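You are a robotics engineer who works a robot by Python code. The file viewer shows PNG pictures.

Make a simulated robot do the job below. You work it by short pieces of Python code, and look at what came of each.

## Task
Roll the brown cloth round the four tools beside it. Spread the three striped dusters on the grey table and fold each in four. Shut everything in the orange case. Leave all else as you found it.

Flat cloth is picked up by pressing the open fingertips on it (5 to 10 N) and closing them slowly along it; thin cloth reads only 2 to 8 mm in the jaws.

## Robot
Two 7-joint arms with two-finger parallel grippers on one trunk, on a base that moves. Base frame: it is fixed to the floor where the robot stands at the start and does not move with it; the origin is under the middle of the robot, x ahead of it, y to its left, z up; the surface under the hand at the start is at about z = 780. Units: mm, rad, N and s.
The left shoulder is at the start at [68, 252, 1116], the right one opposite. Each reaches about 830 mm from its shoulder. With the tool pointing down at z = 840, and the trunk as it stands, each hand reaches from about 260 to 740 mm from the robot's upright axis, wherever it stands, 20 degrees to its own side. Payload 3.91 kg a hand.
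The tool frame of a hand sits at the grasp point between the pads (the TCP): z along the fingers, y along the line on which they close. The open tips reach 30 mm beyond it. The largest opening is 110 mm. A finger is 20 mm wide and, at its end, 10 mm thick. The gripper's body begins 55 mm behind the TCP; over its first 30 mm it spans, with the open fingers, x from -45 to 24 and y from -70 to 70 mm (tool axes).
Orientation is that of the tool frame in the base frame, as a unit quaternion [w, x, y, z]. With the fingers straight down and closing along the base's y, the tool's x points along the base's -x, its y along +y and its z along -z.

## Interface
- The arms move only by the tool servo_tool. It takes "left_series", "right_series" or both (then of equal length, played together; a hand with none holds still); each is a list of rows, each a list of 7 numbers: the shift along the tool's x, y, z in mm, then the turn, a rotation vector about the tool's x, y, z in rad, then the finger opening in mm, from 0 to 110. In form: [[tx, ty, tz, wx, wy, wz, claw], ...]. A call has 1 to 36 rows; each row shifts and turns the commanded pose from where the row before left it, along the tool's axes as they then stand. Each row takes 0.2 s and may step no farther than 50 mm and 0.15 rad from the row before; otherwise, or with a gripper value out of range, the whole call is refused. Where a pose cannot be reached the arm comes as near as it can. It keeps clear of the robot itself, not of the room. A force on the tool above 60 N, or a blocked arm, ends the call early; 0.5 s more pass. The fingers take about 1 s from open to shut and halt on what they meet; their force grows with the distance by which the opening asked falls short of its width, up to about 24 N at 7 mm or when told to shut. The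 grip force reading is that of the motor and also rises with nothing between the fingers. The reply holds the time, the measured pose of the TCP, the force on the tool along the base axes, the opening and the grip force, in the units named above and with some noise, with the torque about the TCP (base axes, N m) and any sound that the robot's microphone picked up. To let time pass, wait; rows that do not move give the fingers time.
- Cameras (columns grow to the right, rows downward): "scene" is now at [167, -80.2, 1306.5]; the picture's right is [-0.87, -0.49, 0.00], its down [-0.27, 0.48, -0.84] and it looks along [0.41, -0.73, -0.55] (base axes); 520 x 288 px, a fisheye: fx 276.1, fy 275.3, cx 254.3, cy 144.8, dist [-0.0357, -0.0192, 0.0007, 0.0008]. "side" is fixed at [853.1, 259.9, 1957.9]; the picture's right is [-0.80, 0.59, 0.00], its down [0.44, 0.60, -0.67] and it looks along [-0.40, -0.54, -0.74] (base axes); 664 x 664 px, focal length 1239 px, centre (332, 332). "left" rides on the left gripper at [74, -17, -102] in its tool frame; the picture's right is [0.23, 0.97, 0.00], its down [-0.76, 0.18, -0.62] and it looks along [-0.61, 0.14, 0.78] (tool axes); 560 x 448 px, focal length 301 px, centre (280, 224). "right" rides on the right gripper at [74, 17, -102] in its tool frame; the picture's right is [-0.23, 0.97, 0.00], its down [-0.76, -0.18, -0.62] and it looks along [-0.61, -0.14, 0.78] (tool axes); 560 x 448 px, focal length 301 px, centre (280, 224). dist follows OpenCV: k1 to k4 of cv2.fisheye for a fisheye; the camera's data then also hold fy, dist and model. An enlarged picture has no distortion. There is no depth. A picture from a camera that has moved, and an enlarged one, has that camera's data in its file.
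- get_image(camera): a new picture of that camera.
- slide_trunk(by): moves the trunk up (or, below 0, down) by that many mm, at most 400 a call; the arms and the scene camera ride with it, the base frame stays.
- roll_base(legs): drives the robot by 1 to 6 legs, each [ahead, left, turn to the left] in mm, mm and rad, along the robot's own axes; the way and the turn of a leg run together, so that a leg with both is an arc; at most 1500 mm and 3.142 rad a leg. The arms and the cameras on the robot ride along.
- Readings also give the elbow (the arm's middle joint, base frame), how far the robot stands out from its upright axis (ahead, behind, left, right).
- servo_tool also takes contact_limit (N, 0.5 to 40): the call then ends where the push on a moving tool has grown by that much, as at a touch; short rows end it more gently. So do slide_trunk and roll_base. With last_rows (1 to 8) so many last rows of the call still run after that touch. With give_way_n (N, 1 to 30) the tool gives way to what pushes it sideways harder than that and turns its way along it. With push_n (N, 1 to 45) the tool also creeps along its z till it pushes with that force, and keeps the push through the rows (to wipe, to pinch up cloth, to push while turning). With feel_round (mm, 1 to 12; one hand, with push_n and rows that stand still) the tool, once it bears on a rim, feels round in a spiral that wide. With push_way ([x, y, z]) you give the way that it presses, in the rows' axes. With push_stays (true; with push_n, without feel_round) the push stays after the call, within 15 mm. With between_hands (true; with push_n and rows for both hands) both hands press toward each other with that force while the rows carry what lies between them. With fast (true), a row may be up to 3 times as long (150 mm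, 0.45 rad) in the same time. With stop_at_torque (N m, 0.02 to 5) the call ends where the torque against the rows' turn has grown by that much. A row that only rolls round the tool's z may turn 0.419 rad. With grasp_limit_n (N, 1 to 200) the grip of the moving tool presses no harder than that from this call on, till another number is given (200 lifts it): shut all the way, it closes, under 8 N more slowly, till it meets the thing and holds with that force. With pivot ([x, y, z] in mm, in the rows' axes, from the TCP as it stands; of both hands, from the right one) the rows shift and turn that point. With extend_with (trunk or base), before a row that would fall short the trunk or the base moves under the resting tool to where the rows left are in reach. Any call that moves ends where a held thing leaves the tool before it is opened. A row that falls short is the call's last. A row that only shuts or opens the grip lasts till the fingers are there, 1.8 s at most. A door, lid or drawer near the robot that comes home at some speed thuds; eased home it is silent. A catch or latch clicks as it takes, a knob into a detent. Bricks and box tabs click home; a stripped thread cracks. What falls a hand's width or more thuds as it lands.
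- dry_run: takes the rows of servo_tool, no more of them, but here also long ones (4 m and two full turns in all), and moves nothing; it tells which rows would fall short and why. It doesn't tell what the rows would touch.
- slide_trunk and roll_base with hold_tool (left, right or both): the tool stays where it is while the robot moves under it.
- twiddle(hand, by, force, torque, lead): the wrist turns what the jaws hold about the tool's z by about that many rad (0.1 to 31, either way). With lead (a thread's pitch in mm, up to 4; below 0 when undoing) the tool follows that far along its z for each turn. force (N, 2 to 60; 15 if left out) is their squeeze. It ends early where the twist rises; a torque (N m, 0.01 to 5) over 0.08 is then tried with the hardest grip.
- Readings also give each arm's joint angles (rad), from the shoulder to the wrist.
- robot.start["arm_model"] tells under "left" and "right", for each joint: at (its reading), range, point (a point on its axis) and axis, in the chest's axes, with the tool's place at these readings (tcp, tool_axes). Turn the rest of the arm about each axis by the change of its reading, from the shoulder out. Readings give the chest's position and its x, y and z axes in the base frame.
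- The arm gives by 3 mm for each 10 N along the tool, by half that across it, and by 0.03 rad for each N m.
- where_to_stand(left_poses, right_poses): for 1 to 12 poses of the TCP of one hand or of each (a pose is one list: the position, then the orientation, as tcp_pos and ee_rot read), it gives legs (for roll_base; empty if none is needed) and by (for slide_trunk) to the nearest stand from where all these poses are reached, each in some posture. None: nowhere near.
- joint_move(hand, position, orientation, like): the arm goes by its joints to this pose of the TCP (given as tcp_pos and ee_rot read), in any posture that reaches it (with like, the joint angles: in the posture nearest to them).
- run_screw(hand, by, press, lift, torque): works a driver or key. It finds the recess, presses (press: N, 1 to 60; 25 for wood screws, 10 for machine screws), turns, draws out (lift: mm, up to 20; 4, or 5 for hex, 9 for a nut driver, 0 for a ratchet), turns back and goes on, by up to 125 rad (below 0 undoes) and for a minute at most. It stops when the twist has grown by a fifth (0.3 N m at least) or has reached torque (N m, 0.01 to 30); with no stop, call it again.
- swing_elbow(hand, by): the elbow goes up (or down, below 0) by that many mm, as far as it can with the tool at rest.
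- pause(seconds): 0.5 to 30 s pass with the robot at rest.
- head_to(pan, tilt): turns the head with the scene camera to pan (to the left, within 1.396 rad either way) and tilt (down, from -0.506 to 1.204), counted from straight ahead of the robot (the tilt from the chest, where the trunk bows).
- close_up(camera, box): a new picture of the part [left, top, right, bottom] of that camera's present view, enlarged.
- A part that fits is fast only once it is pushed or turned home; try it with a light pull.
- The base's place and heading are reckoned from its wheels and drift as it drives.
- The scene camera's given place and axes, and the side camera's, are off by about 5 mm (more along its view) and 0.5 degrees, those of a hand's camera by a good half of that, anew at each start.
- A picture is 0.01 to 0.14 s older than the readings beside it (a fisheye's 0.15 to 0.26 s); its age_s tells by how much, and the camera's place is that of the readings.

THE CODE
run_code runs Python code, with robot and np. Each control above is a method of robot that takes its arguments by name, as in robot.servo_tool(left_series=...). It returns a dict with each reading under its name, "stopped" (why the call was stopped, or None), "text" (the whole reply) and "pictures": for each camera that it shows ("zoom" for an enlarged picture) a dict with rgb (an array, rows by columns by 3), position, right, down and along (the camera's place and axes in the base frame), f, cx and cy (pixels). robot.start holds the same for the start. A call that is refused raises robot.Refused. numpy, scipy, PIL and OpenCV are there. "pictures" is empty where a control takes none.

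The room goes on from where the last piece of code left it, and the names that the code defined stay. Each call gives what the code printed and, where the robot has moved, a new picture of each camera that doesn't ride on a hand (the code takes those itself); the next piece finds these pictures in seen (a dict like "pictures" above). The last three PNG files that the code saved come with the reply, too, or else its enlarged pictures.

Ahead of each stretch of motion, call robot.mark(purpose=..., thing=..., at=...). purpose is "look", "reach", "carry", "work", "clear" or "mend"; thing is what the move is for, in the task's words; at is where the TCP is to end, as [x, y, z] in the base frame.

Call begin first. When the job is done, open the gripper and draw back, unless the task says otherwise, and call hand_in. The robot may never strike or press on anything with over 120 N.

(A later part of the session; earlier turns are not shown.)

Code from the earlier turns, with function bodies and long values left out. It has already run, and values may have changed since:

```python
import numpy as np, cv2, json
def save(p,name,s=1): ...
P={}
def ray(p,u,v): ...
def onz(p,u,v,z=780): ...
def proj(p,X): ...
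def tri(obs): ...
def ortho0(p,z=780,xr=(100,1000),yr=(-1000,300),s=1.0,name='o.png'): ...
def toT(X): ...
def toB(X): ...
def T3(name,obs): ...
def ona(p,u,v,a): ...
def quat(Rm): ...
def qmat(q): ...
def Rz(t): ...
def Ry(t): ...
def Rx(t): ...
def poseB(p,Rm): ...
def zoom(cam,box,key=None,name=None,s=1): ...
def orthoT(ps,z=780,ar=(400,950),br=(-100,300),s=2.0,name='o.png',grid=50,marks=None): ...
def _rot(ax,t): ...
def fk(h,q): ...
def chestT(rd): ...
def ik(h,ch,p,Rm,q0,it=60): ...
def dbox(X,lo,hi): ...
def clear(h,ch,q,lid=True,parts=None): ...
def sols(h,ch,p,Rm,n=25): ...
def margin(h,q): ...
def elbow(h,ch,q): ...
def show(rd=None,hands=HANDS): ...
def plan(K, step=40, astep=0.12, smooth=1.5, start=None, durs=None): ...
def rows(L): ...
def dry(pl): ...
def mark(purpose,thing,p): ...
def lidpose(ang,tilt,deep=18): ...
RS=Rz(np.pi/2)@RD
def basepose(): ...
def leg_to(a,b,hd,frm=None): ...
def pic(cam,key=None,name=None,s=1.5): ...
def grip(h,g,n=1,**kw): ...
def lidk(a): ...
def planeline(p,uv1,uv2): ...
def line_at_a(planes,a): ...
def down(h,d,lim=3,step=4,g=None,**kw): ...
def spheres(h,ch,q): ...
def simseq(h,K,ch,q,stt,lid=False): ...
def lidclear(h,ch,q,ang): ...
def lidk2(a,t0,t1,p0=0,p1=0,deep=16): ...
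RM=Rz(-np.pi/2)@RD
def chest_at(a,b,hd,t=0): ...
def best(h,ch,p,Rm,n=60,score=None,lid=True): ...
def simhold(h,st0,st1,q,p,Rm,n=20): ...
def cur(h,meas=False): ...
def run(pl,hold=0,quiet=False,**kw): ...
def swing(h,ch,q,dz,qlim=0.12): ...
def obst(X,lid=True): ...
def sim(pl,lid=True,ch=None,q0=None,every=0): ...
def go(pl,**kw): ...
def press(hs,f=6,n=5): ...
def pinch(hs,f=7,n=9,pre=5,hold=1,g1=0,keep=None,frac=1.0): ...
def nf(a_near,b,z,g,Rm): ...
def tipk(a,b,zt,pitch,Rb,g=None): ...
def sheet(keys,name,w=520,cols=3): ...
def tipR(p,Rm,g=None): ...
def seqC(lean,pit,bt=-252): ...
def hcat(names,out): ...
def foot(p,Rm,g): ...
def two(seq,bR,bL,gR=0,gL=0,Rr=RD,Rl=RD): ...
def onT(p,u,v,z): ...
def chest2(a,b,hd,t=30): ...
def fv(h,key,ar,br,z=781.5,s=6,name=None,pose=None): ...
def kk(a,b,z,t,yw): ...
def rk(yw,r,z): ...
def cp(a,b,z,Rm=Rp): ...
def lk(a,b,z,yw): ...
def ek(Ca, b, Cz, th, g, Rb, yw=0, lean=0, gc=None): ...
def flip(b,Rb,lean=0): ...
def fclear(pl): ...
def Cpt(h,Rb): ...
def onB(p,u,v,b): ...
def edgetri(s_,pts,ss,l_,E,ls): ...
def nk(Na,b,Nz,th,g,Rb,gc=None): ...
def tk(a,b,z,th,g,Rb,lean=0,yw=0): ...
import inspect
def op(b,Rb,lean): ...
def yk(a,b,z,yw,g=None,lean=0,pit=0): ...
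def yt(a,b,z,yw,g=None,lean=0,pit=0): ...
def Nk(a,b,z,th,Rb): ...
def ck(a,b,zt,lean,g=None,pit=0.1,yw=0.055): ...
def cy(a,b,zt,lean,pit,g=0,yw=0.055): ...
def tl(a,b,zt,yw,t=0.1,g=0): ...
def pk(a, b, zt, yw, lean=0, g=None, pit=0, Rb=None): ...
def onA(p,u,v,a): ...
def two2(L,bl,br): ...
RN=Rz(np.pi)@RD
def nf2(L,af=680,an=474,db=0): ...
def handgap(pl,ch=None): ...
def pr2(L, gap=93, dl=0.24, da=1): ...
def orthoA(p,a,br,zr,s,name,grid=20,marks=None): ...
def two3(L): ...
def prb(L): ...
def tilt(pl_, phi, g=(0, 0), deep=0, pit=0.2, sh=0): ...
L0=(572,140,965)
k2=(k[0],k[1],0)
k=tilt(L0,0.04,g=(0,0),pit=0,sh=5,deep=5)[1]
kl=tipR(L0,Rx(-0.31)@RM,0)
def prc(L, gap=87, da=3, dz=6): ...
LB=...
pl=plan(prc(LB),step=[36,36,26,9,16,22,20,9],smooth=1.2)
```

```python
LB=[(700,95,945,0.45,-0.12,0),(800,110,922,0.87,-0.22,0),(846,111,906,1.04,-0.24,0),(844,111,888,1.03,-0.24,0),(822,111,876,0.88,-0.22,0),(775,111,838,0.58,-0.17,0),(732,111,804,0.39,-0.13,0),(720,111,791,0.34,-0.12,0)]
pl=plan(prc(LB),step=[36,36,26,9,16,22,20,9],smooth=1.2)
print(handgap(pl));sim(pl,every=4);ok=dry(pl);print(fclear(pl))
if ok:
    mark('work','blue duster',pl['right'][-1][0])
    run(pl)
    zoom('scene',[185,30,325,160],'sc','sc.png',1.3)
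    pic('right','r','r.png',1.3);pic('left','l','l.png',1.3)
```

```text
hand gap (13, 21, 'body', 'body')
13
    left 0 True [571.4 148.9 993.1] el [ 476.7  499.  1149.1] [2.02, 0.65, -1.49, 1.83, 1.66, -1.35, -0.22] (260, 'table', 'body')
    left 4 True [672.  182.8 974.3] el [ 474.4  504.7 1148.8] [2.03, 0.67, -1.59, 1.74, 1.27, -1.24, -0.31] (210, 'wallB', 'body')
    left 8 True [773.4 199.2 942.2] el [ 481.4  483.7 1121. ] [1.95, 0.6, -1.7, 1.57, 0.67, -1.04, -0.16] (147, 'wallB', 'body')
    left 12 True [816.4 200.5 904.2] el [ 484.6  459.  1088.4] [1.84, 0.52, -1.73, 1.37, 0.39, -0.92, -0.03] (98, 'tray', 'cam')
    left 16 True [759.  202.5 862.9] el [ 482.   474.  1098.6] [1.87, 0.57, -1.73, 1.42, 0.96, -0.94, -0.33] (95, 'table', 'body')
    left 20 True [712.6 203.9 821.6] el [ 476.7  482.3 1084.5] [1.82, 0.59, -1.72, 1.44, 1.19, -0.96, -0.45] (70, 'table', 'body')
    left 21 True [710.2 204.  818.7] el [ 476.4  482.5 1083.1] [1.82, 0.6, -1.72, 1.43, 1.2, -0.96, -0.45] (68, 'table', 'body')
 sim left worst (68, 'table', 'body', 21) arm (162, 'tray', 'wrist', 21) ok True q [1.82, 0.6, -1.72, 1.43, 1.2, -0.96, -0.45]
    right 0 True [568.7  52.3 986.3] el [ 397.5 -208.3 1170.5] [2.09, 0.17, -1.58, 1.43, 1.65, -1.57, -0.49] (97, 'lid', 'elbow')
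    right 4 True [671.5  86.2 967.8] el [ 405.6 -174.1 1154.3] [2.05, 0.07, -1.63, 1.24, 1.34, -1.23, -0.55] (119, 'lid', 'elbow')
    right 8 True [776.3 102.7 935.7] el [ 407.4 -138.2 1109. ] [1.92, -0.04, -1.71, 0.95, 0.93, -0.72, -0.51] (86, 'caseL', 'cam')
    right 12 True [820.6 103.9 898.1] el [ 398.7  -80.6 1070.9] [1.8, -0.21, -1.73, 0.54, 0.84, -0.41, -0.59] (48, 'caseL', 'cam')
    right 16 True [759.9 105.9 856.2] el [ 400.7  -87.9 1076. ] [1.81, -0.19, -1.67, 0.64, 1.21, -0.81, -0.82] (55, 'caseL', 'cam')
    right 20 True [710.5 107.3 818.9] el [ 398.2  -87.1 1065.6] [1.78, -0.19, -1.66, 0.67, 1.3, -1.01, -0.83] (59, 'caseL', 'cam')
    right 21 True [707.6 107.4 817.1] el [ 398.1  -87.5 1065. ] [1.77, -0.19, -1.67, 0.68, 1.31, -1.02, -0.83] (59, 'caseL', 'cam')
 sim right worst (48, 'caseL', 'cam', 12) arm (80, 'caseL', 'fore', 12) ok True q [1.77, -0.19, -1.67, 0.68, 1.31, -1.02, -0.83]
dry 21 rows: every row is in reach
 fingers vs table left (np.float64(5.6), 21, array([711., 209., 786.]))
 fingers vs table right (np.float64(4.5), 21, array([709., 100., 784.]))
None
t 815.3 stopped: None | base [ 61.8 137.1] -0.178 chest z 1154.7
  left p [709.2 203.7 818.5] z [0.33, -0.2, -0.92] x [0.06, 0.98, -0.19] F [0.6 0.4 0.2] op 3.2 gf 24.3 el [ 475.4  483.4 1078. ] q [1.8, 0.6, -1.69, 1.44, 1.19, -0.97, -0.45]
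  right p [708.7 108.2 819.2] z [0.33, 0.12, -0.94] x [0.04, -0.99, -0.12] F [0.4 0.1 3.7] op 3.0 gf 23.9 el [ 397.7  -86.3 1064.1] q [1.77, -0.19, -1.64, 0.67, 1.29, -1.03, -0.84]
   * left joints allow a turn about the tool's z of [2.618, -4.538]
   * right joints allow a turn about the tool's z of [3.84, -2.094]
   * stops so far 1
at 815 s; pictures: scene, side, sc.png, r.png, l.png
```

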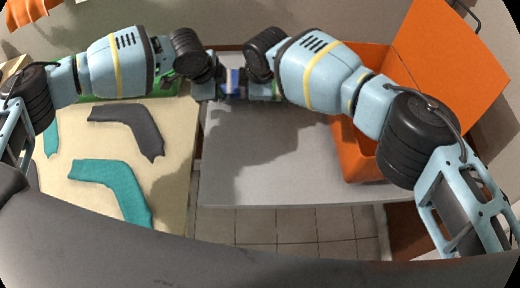

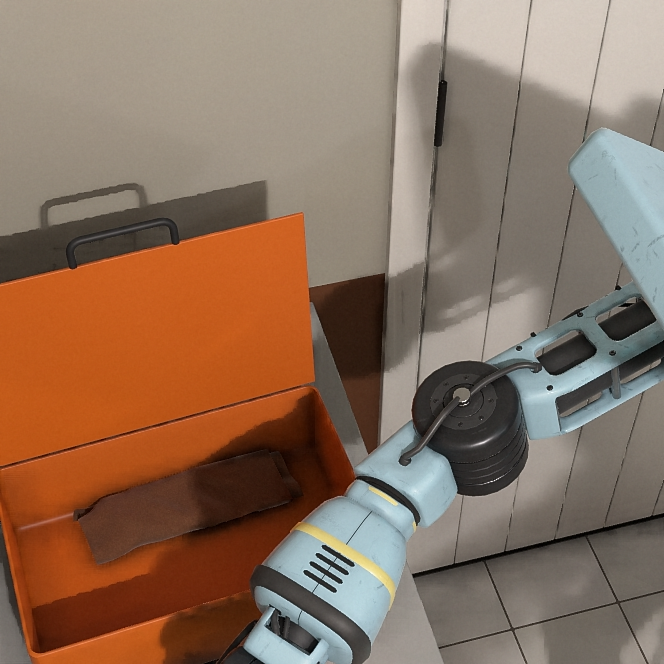

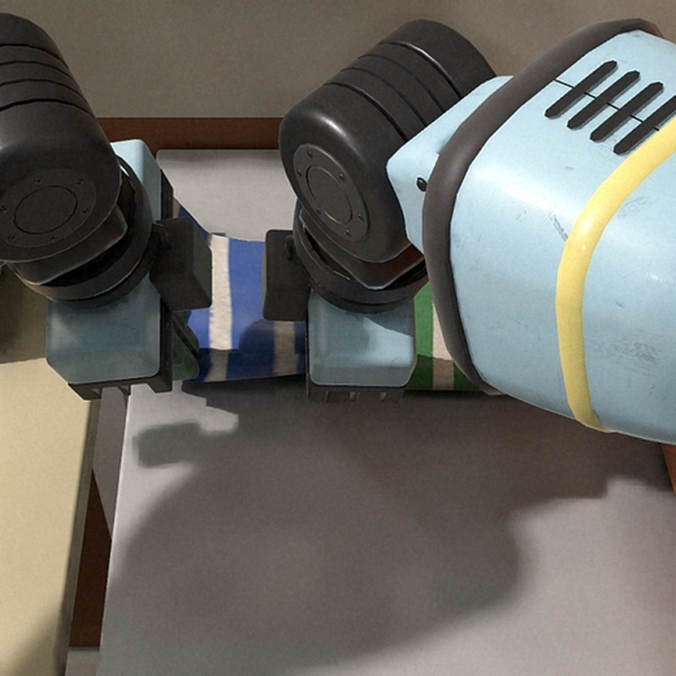

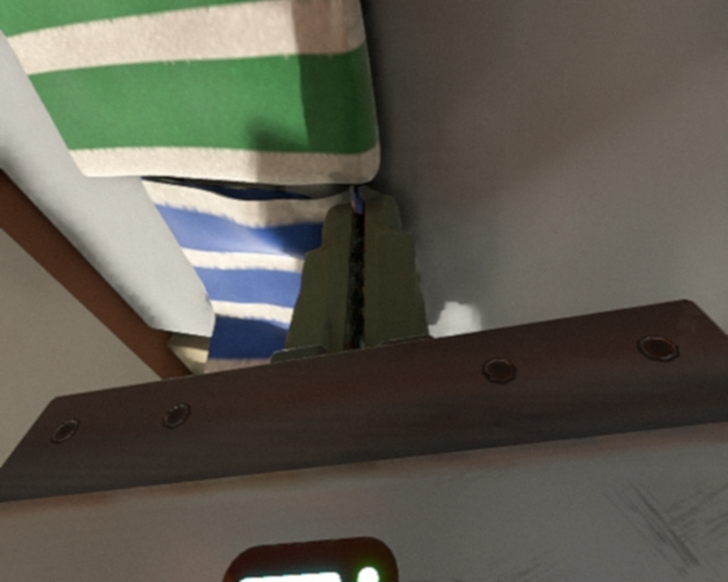

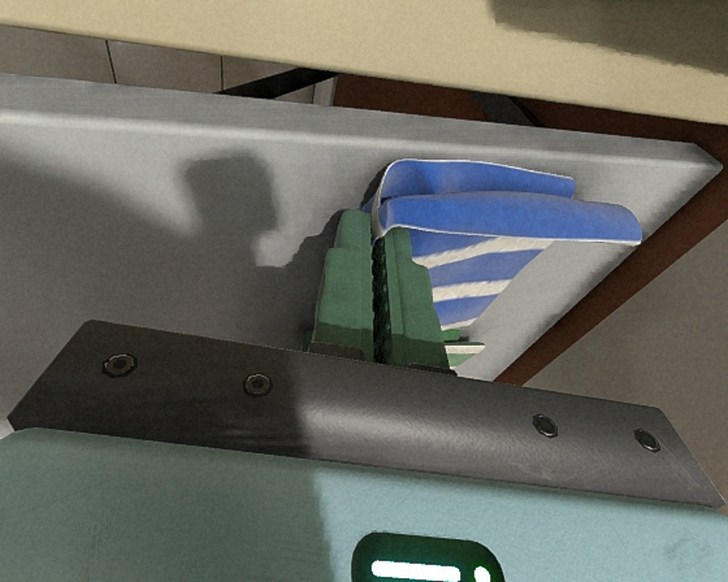

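```python
LB=[(712,111,797,0.34,-0.12,18),(690,111,800,0.34,-0.12,18),(672,111,830,0.34,-0.12,22),(600,105,900,0.5,-0.1,26)]
pl=plan(prc(LB,dz=0),step=[4,8,16,30],durs=[3,0,0,0],smooth=1.0)
print(handgap(pl))
mark('clear','blue duster',pl['right'][-1][0])
go(pl)
zoom('scene',[185,30,325,160],'sc','sc.png',1.3)
pic('right','r','r.png',1.3);pic('left','l','l.png',1.3)
```

```text
hand gap (13, 12, 'body', 'body')
13
 sim left worst (68, 'table', 'body', 0) arm (162, 'table', 'wrist', 0) ok True q [1.94, 0.8, -1.67, 2.14, 0.94, -1.24, 0.01]
 sim right worst (59, 'caseL', 'cam', 0) arm (87, 'caseL', 'fore', 0) ok True q [1.98, 0.17, -1.69, 1.7, 1.03, -1.26, -0.14]
dry 13 rows: every row is in reach
t 818.3 stopped: None | base [ 61.8 137.1] -0.178 chest z 1155.0
  left p [586.8 199.2 925.9] z [0.47, -0.22, -0.86] x [0.11, 0.98, -0.19] F [0.7 1.2 0. ] op 25.3 gf 0.0 el [ 454.4  543.8 1126.9] q [1.96, 0.8, -1.69, 2.13, 0.94, -1.23, 0.01]
  right p [583.  102.4 924.9] z [0.48, 0.11, -0.87] x [0.05, -0.99, -0.09] F [-0.6  0.3 -0.6] op 25.5 gf 0.1 el [ 397.9 -208.2 1134.2] q [2.0, 0.17, -1.71, 1.7, 1.04, -1.24, -0.13]
   * left joints allow a turn about the tool's z of [3.491, -4.363]
   * right joints allow a turn about the tool's z of [4.014, -3.142]
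   * stops so far 1
at 818 s; pictures: scene, side, sc.png, r.png, l.png
```

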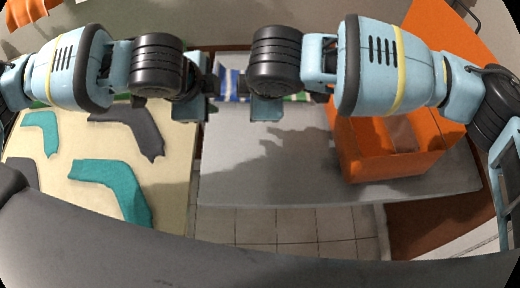

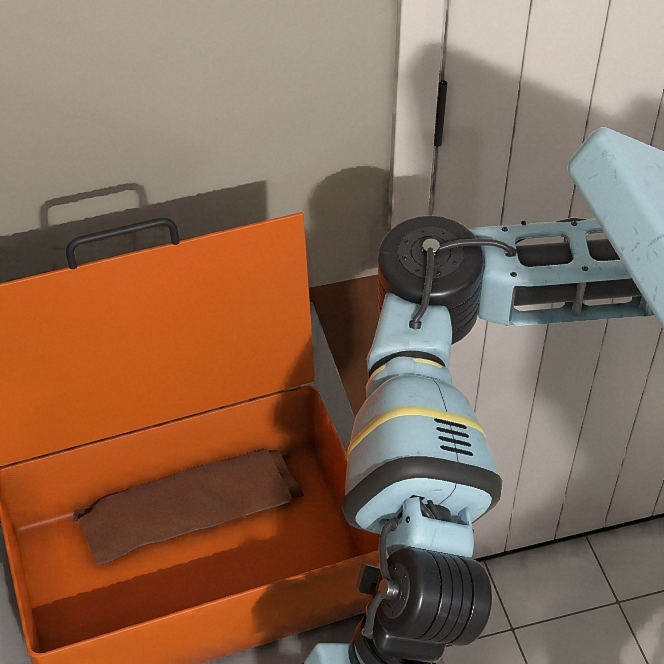

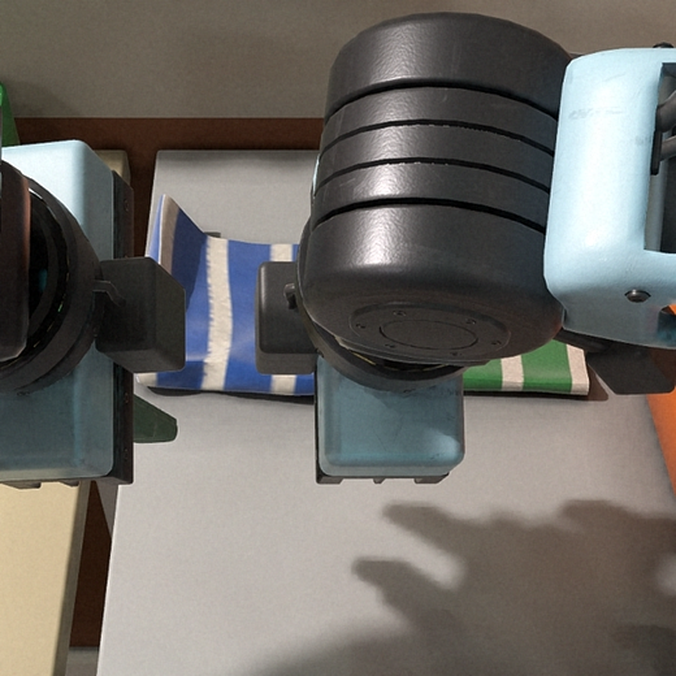

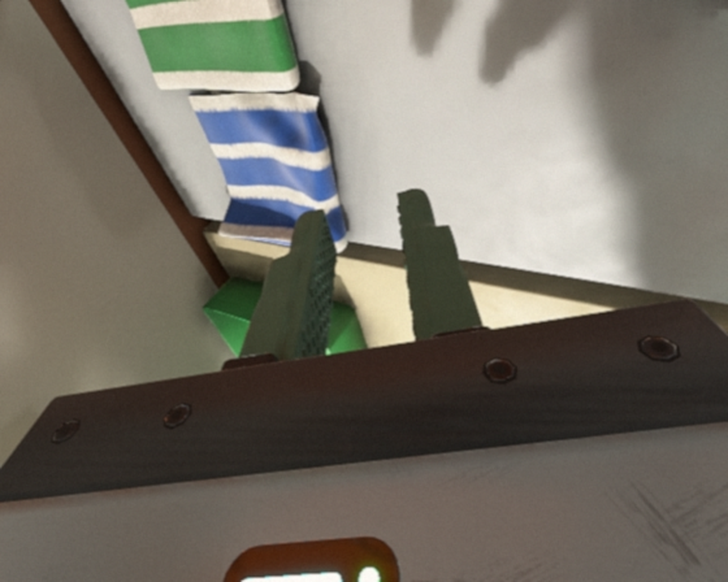

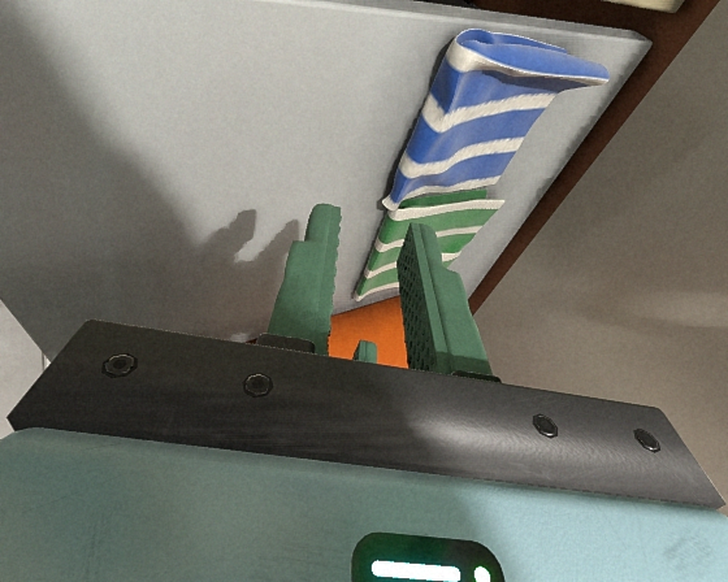

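```python
zoom('left',[310,5,490,149],'zl','zl.png',1.5)
zoom('right',[130,55,290,203],'zr','zr.png',1.5)
zoom('scene',[208,58,268,112],'sc2','sc.png',1.5)
```

```text
at 818 s; pictures: zl.png, zr.png, sc.png
```

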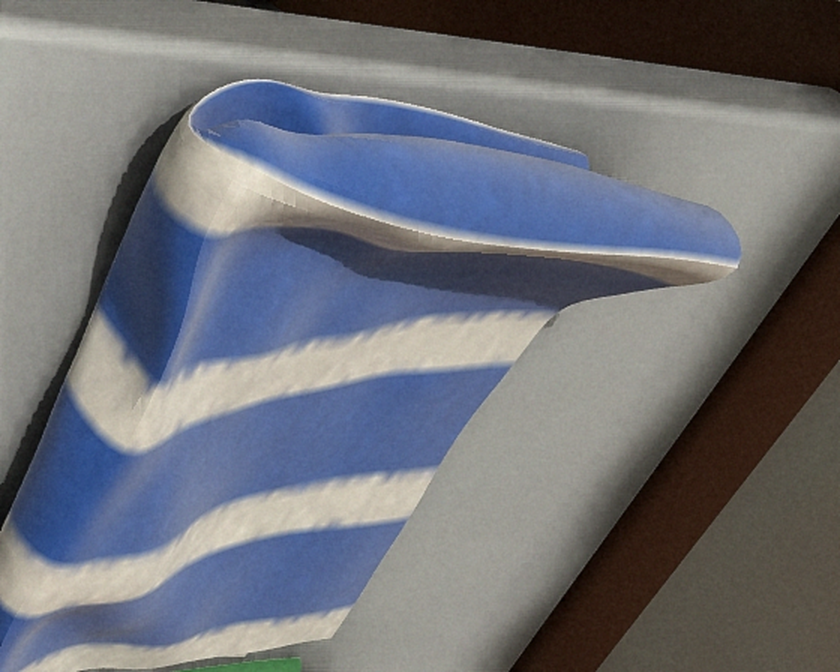

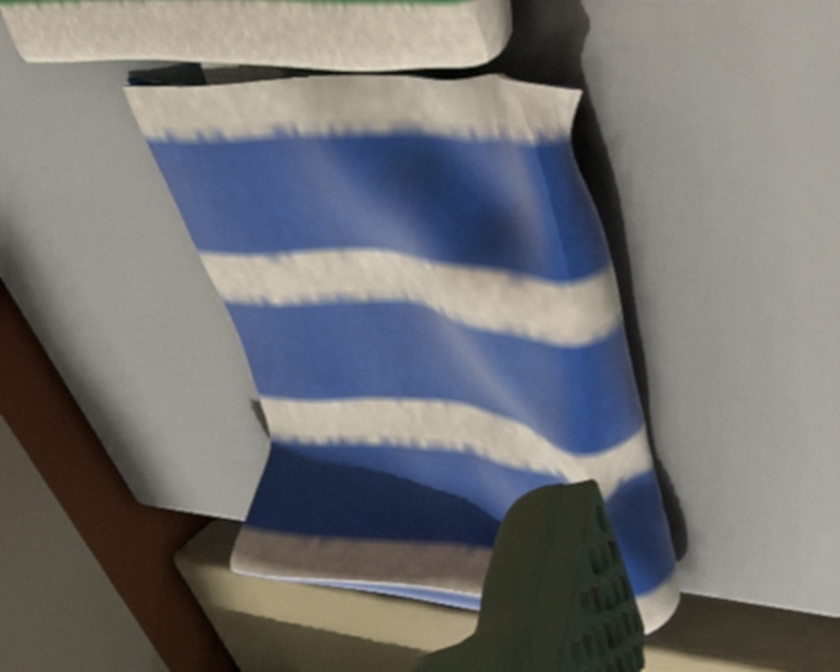

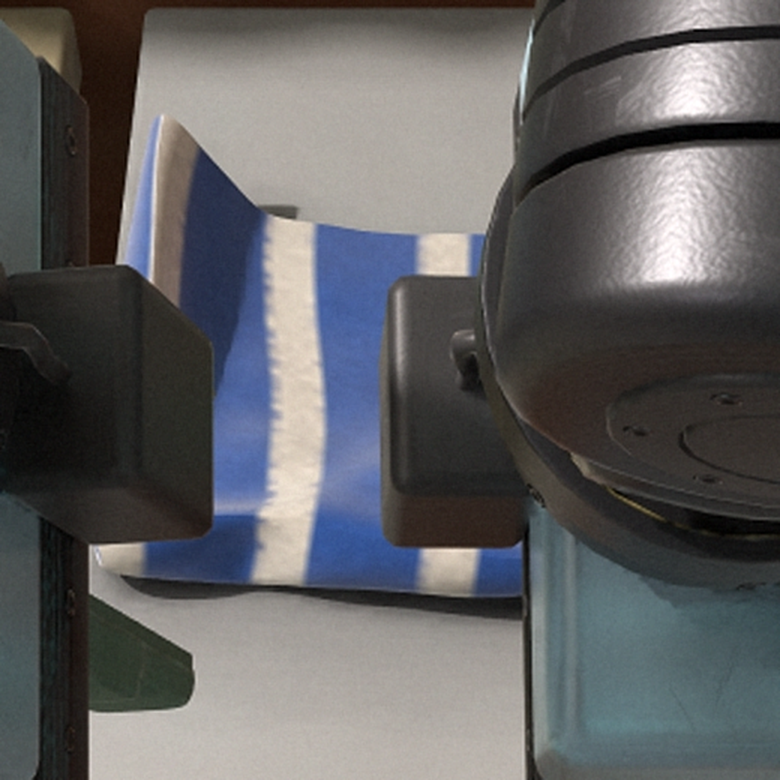

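```python
def q(k,u,v,s=1.5): return (P[k],u/s,v/s)
T3('curl corner',[q('zl',738,267),q('zr',232,570),q('sc2',160,115)])
T3('white3 far left',[q('zl',556,311),q('zr',270,440),q('sc2',264,213)])
T3('white2 far left',[q('zl',436,467),q('zr',225,302),q('sc2',418,234)])
T3('far right corner',[q('zl',331,637),q('zr',124,88)])
print('bottom far-left',onT(P['zl'],587/1.5,157/1.5,784))
print('near-left',onT(P['zl'],195/1.5,115/1.5,792), onT(P['sc2'],97/1.5,555/1.5,792))
print('table edge',onT(P['zl'],400/1.5,68/1.5,780),onT(P['zl'],700/1.5,105/1.5,780))
print('near-right',onT(P['zr'],581/1.5,91/1.5,792))
```

```text
curl corner [835.7 209.2 811.6] [2.4 3.2 0.8]
white3 far left [831.4 185.3 782.8] [2.3 3.4 1.2]
white2 far left [825.9 145.6 779.5] [2.6 4.1 1.6]
far right corner [825.4  93.7 776.8] [3.8 3.8]
bottom far-left [815.4 216.  784. ]
near-left [706.6 221.3 792. ] [706.9 218.7 792. ]
table edge [759.1 226.7 780. ] [845.8 225.4 780. ]
near-right [681.  94. 792.]
at 818 s; pictures: none, as the robot has not moved
```

```python
Kl=[tk(740,180,845,0.47,6,RM,lean=0.22),tk(806,166,802,0.45,0,RM,lean=0.25),tk(808,172,791,0.45,0,RM,lean=0.25),tk(808,218,790,0.45,0,RM,lean=0.25)]
pl=plan({'left':Kl,'right':[(None,None,None)]*4},step=[36,26,8,9],smooth=1.0)
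print(handgap(pl));sim(pl);dry(pl);fclear(pl)
print([k for k in P])
```

```text
hand gap (14, 0, 'body', 'body')
14
 sim left worst (32, 'tray', 'cam', 14) arm (113, 'tray', 'wrist', 15) ok True q [1.78, 0.51, -1.65, 1.07, 1.32, -0.8, -0.78]
 sim right worst (90, 'lid', 'elbow', 0) arm (90, 'lid', 'elbow', 0) ok True q [2.0, 0.17, -1.71, 1.7, 1.04, -1.24, -0.13]
dry 15 rows: every row is in reach
 fingers vs table left (np.float64(3.2), 15, array([800., 229., 783.]))
 fingers vs table right (np.float64(106.7), 15, array([578.,  95., 887.]))
['s1', 'L0', 'R0', 's0', 'side0', 'Rz0', 'sz1', 'sz2', 's2', 'fl', 'sdz', 'lb', 'rb', 'sdh', 'sh', 'sc', 'sdc', 's3', 'R1', 'sh3', 'R2', 'R3', 'R4', 'R5', 'sdt', 'sct', 'Rz5', 'R6', 'R7', 'R8', 'R9', 'R10', 'R11', 'R12', 'R13', 'R14', 'R15', 'R16', 'R17', 'R18', 'R19', 'R20', 'R21', 'R22', 'R23', 'R24', 'R25', 'R26', 'L1', 's4', 'R27', 'R28', 'R29', 'sc5', 'R30', 'L2', 'sd_b', 'R31', 'L3', 'R32', 'L4', 'R33', 'R34', 'L5', 'R35', 'L6', 'sc6', 'L7', 'L8', 'R36', 'L9', 'sc7', 'R37', 'L10', 'sc8', 'R38', 'L11', 'sc9', 'R39', 'L12', 'R40', 'L13', 'sc10', 'R41', 'L14', 'sc11', 'R42', 'L15', 'sc12', 'sc13', 'sc14', 'R43', 'L16', 'R44', 'L17', 'R45', 'R46', 'L18', 'R47', 'L19', 'R48', 'L20', 'sc15', 'side', 'sz', 'r', 'rz', 'l', 'R49', 'sc16', 'R50', 'sc17', 'R51', 'sc18', 'L21', 'sc19', 'R52', 'R53', 'sc20', 'L22', 'sd_c', 'sc_c', 'R54', 'sc21', 'R55', 'sd_r', 'sd_r2', 'sc22', 'R56', 'sd_r3', 'R57', 'sd_r4', 'sc23', 'R58', 'sd_r5', 'sc24', 'sd_r6', 'sc25', 'R59', 'R60', 'sc26', 'R61', 'R62', 'sd_r7', 'sc27', 'R63', 'sd_r8', 'R64', 'R65', 'R66', 'sc28', 'sd_r9', 'sd_r10', 'sc29', 'sd_r11', 'sc30', 'R67', 'sc31', 'R68', 'sc32', 'sc33', 'R69', 'L23', 'R70', 'L24', 'R71', 'L25', 'R72', 'L26', 'sc34', 'R73', 'L27', 'sc35', 'R74', 'L28', 'sc36',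 'R75', 'L29', 'L30', 'R76', 'R77', 'sc37', 'L31', 'sc38', 'L32', 'R78', 'sc39', 'sc40', 'R79', 'R80', 'sc41', 'R81', 'R82', 'L33', 'sc42', 'R83', 'L34', 'sc43', 'sc44', 'R84', 'L35', 'R85', 'L36', 'sc45', 'R86', 'L37', 'sc46', 'R87', 'L38', 'sc47', 'R88', 'L39', 'R89', 'L40', 'R90', 'L41', 'R91', 'L42', 'sc48', 'R92', 'L43', 'sc49', 'R93', 'sc50', 'R94', 'R95', 'R96', 'sc51', 'sc52', 'R97', 'z1', 's', 'd', 'zs', 'zr', 'zl', 'zs2', 'zd', 'l0', 'z', 'sd', 'lz', 'lz2', 'zl2', 'z2', 'g', 'bl', 'rd', 'sc2']
at 818 s; pictures: scene, side
```

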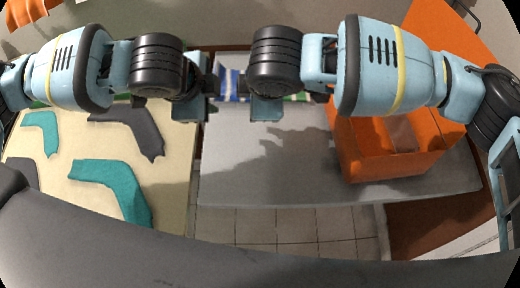

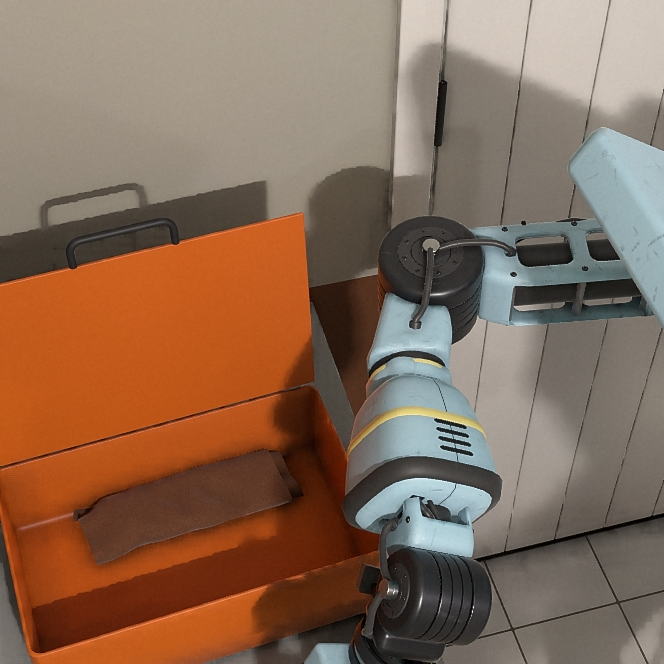

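```python
Kl=[tk(740,182,845,0.45,6,RM,lean=0.2),tk(806,166,804,0.4,0,RM,lean=0.12),tk(808,172,791.5,0.4,0,RM,lean=0.08),tk(808,208,791,0.4,0,RM,lean=0.05)]
pl=plan({'left':Kl},step=[36,26,8,9],smooth=1.0)
fclear(pl)
mark('mend','blue duster',pl['left'][-1][0])
go(pl,hold=2)
zoom('left',[130,30,430,270],'zl','zl.png',1.3)
zoom('right',[130,55,290,203],'zr','zr.png',1.3)
zoom('scene',[190,50,280,122],'sc2','sc.png',1.3)
```

```text
fingers vs table left (np.float64(6.6), 14, array([799., 219., 787.]))
 sim left worst (59, 'tray', 'cam', 14) arm (144, 'wallB', 'wrist', 9) ok True q [1.83, 0.36, -1.72, 0.95, 1.25, -0.98, -0.67]
dry 14 rows: every row is in reach
t 821.6 stopped: None | base [ 61.8 137.1] -0.178 chest z 1156.0
  left p [796.  210.  817.7] z [0.39, -0.06, -0.92] x [0.01, 1.0, -0.05] F [0.1 1.1 0. ] op 0.0 gf 17.1 el [ 491.   407.9 1078.1] q [1.81, 0.36, -1.7, 0.95, 1.24, -0.98, -0.67]
   * left_mean force [0.5, 0.84, 0.07]
   * right_mean force [-0.6, 0.34, -0.75]
   * left joints allow a turn about the tool's z of [2.269, -3.84]
   * stops so far 1
at 822 s; pictures: scene, side, zl.png, zr.png, sc.png
```

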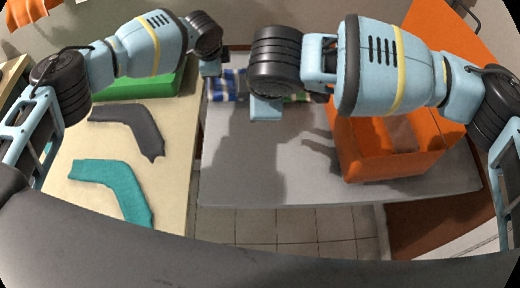

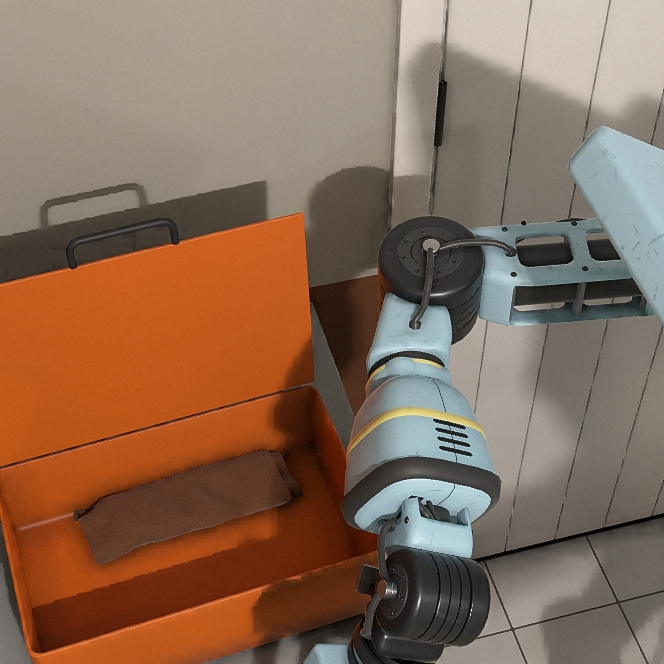

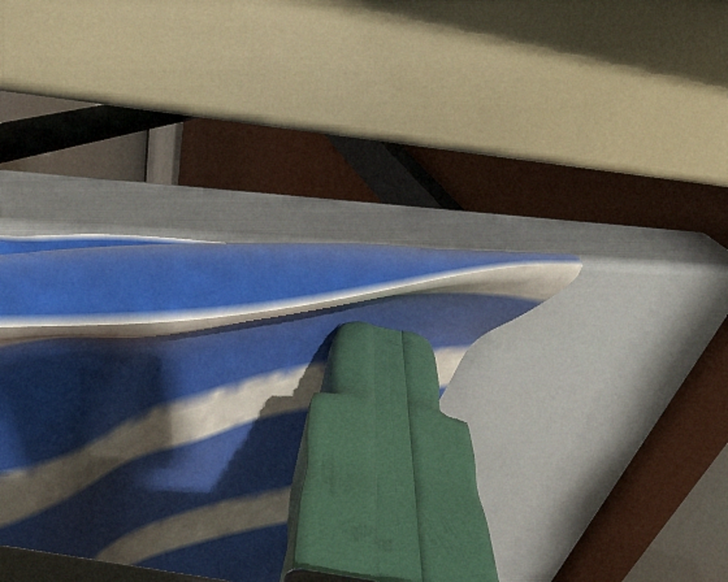

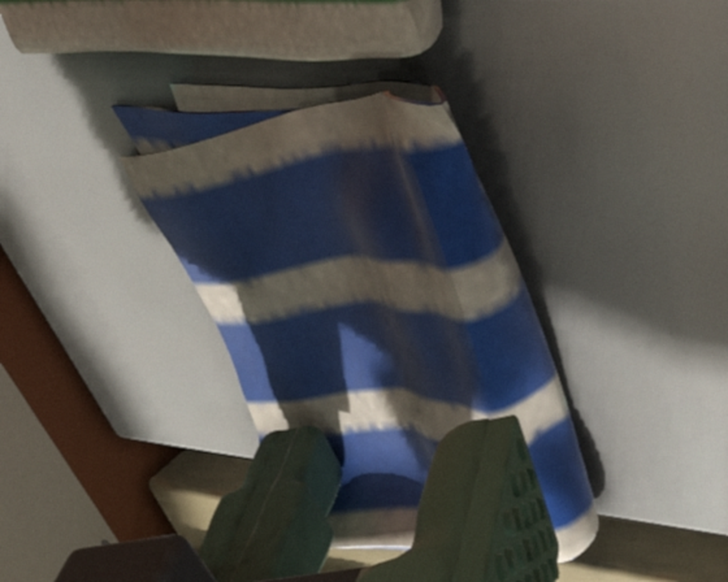

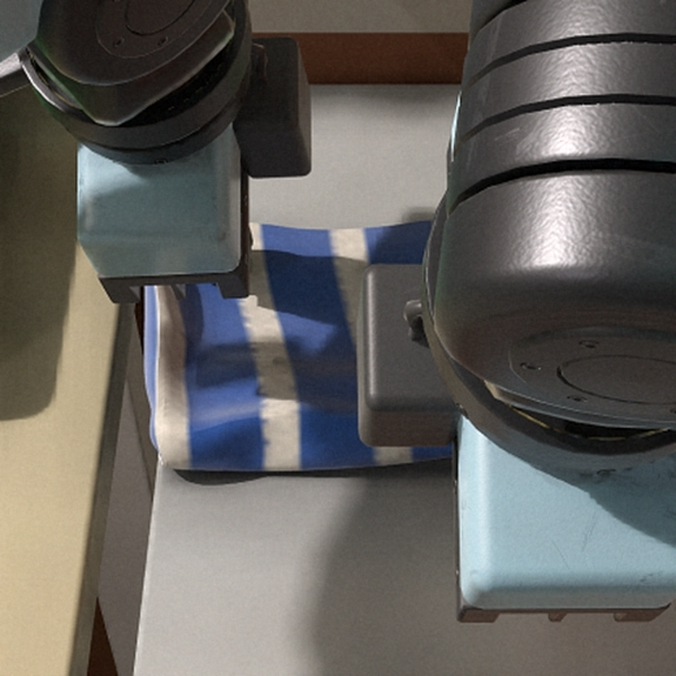

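```python
pic('left','l','l.png',1.5)
def q(k,u,v,s=1.3): return (P[k],u/s,v/s)
for nm,u,v,z in [('top far-right',121,157,786),('inner far-right',113,105,783),('bottom far-right',171,84,781),('top near-right',445,100,792),('bottom near right',440,87,786)]:
    print(nm,onT(P['zr'],u/1.3,v/1.3,z))
# ridge: intersect left-camera rays with the scene camera's view of the white line
for (ul,vl) in [(580,263),(470,272),(360,297),(250,315),(130,324),(10,325)]:
    out=[]
    for z in (790,800,810,820):
        X=onT(P['zl'],ul/1.3,vl/1.3,z);u,v=proj(P['sc2'],toB(X));u2,v2=proj(P['zr'],toB(X));out.append((z,np.round(X[:2]).tolist(),(int(u*1.3),int(v*1.3)),(int(u2*1.3),int(v2*1.3))))
    print(out)
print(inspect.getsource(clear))
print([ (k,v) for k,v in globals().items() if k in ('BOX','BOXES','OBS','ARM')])
```

```text
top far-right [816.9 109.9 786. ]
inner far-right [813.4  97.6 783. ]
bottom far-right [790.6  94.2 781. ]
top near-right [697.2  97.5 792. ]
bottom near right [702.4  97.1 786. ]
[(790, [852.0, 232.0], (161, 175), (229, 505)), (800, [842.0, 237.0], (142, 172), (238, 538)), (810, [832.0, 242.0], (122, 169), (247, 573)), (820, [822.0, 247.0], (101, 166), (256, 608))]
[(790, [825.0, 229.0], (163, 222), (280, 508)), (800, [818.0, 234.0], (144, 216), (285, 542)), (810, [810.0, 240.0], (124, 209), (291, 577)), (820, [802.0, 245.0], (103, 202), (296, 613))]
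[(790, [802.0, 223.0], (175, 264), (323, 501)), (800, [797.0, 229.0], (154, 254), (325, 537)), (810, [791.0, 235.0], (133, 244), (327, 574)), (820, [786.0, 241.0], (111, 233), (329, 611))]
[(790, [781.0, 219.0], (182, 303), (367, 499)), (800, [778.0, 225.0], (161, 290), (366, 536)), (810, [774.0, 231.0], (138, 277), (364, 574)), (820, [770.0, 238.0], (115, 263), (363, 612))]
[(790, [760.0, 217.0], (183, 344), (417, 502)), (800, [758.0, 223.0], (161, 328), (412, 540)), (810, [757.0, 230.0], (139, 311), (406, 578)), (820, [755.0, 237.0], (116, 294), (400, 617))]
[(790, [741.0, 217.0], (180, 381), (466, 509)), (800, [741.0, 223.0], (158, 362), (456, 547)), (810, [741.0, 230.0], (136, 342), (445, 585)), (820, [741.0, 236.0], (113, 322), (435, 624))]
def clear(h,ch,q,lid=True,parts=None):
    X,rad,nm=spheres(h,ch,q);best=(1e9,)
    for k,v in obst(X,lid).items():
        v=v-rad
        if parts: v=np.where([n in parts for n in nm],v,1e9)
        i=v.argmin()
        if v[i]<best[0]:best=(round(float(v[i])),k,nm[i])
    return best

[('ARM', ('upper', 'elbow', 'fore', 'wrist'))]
at 822 s; pictures: l.png
```

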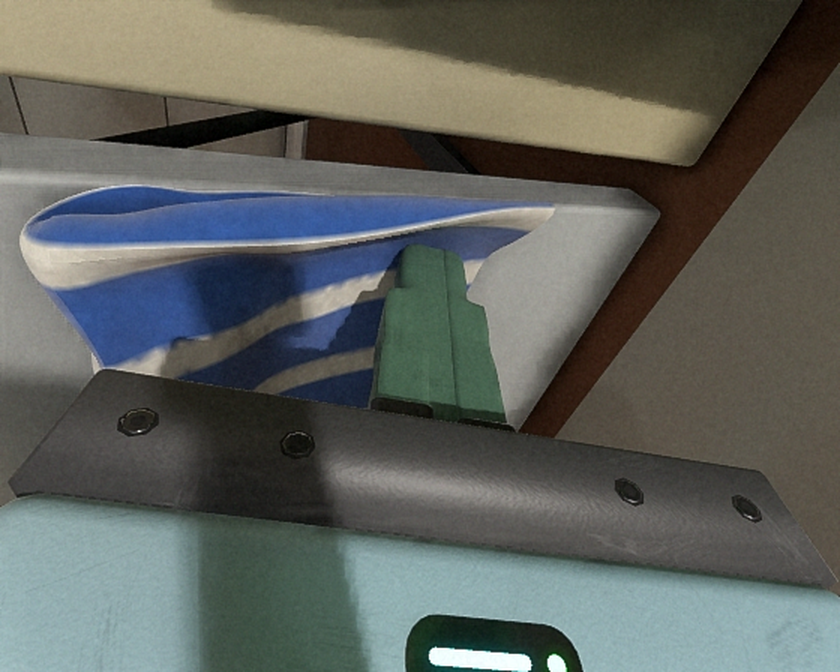

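```python
def ln(a,b,z,lean,g,pit=0.15,yw=0): return tipR((a,b,z),Rz(yw)@Rx(-lean)@Ry(-pit)@RN,g)
Kl=[tk(805,205,815,0.38,4,RM,lean=0.08),tipR((798,222,826),Rx(-0.2)@Ry(-0.25)@Rz(-0.8)@RM,16),ln(793,232,814,0.33,24,yw=0.1)]
pl=plan({'left':Kl,'right':[(None,None,None)]*3},step=[14,30,30],astep=0.14,smooth=1.0)
print(handgap(pl));pl.pop('right');fclear(pl)
mark('mend','blue duster',pl['left'][-1][0])
go(pl)
zoom('left',[130,30,430,270],'zl','zl.png',1.3)
zoom('right',[130,55,290,203],'zr','zr.png',1.3)
zoom('scene',[190,50,280,122],'sc2','sc.png',1.3)
```

```text
 hand gap (88, 0, 'fore', 'body')
88
 fingers vs table left (np.float64(5.6), 0, array([799., 219., 786.]))
 sim left worst (45, 'tray', 'body', 13) arm (113, 'wallB', 'wrist', 13) ok True q [1.8, 0.47, -1.55, 0.88, 1.64, -1.06, -2.48]
dry 13 rows: every row is in reach
t 824.7 stopped: None | base [ 61.8 137.1] -0.178 chest z 1154.4
  left p [787.1 241.7 843.2] z [0.18, -0.3, -0.94] x [0.98, 0.15, 0.14] F [ 0.2  1.4 -0.3] op 23.0 gf 0.0 el [ 487.   443.9 1080. ] q [1.81, 0.48, -1.55, 0.89, 1.64, -1.07, -2.47]
   * left joints allow a turn about the tool's z of [0.524, -5.411]
   * stops so far 1
at 825 s; pictures: scene, side, zl.png, zr.png, sc.png
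```

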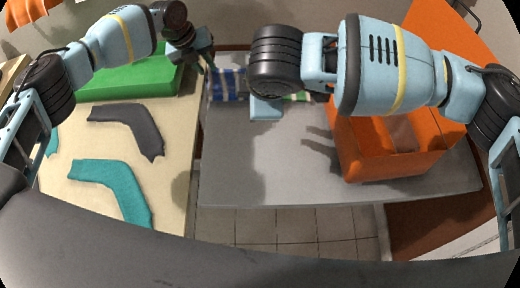

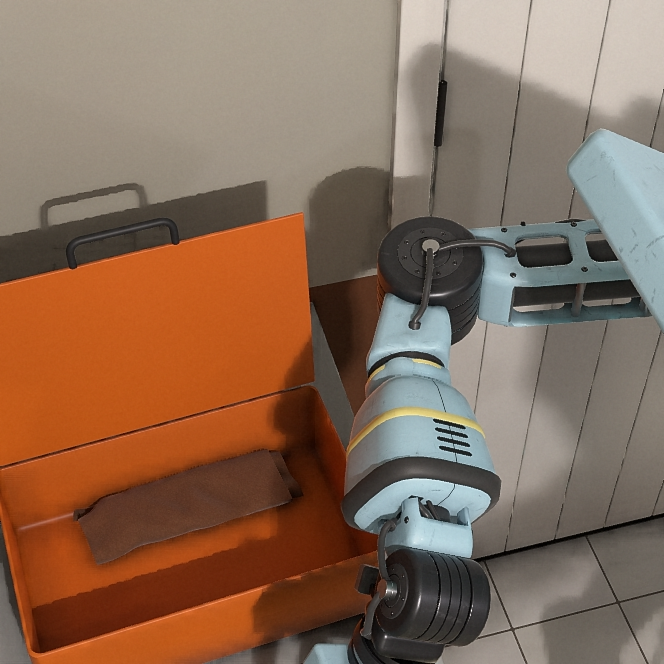

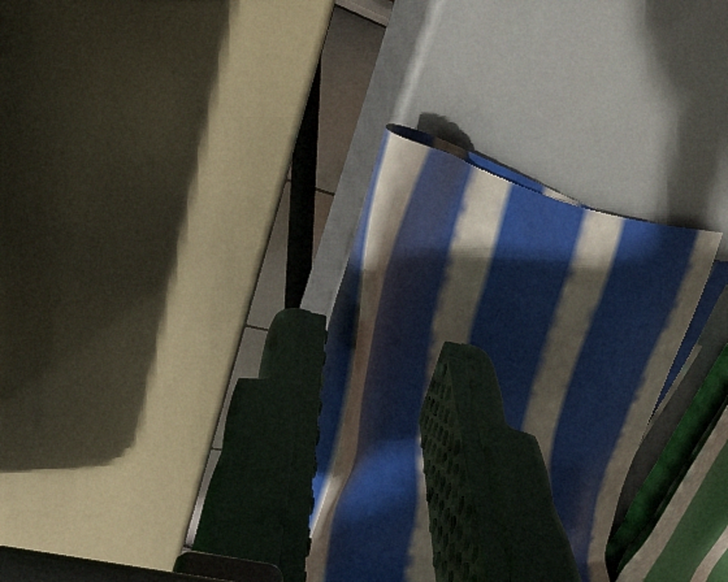

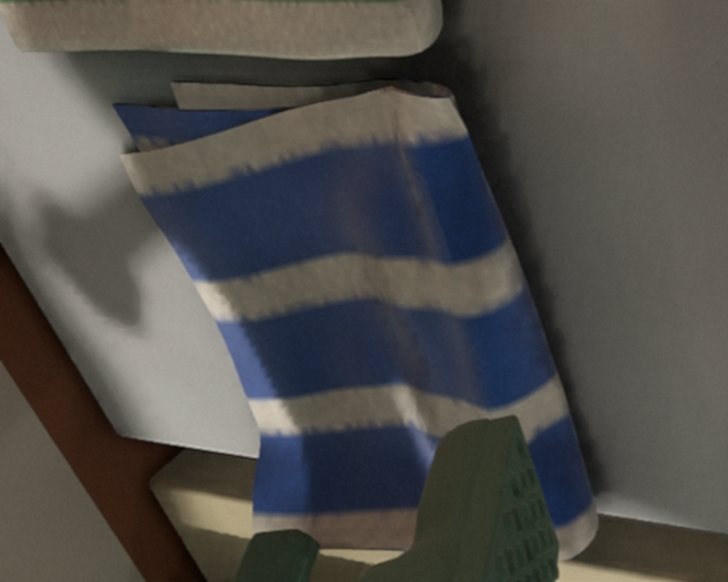

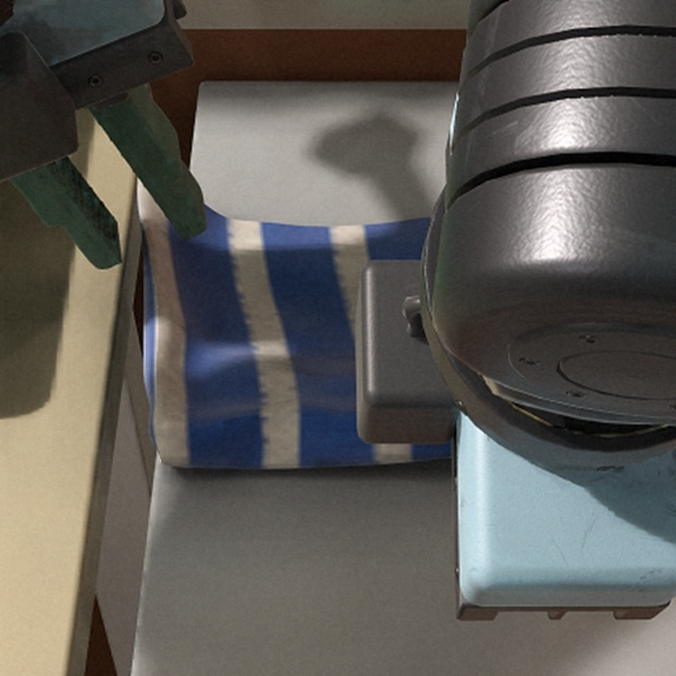

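```python
T3('corner',[q('zl',388,126),q('l',555,208,1.5)])
for u,v in [(372,200),(357,320),(343,450),(322,510)]:
    print([np.round(onT(P['zl'],u/1.3,v/1.3,z)).tolist() for z in (795,802)])
orthoT(P['zl'],z=785,ar=(700,870),br=(80,260),s=4,name='o.png',grid=10);0
```

```text
corner [833.9 240.9 808.7] [0.3 0.3]
[[819.0, 233.0, 795.0], [820.0, 236.0, 802.0]]
[[793.0, 227.0, 795.0], [795.0, 231.0, 802.0]]
[[759.0, 219.0, 795.0], [763.0, 223.0, 802.0]]
[[740.0, 219.0, 795.0], [745.0, 223.0, 802.0]]
at 825 s; pictures: o.png
```

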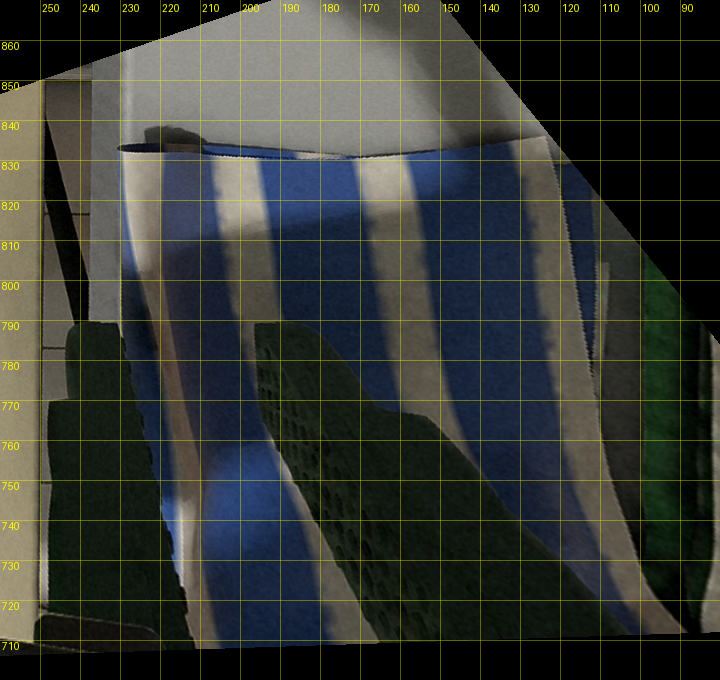

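```python
Kl=[ln(797,229,793,0.36,20,yw=0.12),ln(797,229,792.5,0.36,0,yw=0.12)]
pl=plan({'left':Kl},step=[8,8],durs=[0,4],smooth=0.6);fclear(pl)
mark('mend','blue duster',pl['left'][-1][0])
go(pl,hold=2)
zoom('left',[130,30,430,270],'zl','zl.png',1.3)
zoom('scene',[190,50,280,122],'sc2','sc.png',1.3)
```

```text
fingers vs table left (np.float64(8.2), 8, array([785., 236., 787.]))
 sim left worst (23, 'tray', 'body', 4) arm (111, 'wallB', 'wrist', 3) ok True q [1.76, 0.44, -1.53, 0.81, 1.66, -1.02, -2.52]
dry 8 rows: every row is in reach
t 828.4 stopped: None | base [ 61.8 137.1] -0.178 chest z 1154.4
  left p [791.9 238.  819.9] z [0.18, -0.33, -0.93] x [0.98, 0.16, 0.13] F [ 0.2  0.6 -0.3] op 2.1 gf 23.8 el [ 485.9  430.5 1065. ] q [1.76, 0.44, -1.52, 0.79, 1.66, -1.03, -2.53]
   * left_mean force [0.36, 0.53, -0.31]
   * right_mean force [-0.53, 0.27, -0.82]
   * left joints allow a turn about the tool's z of [0.349, -5.585]
   * stops so far 1
at 828 s; pictures: scene, side, zl.png, sc.png
```

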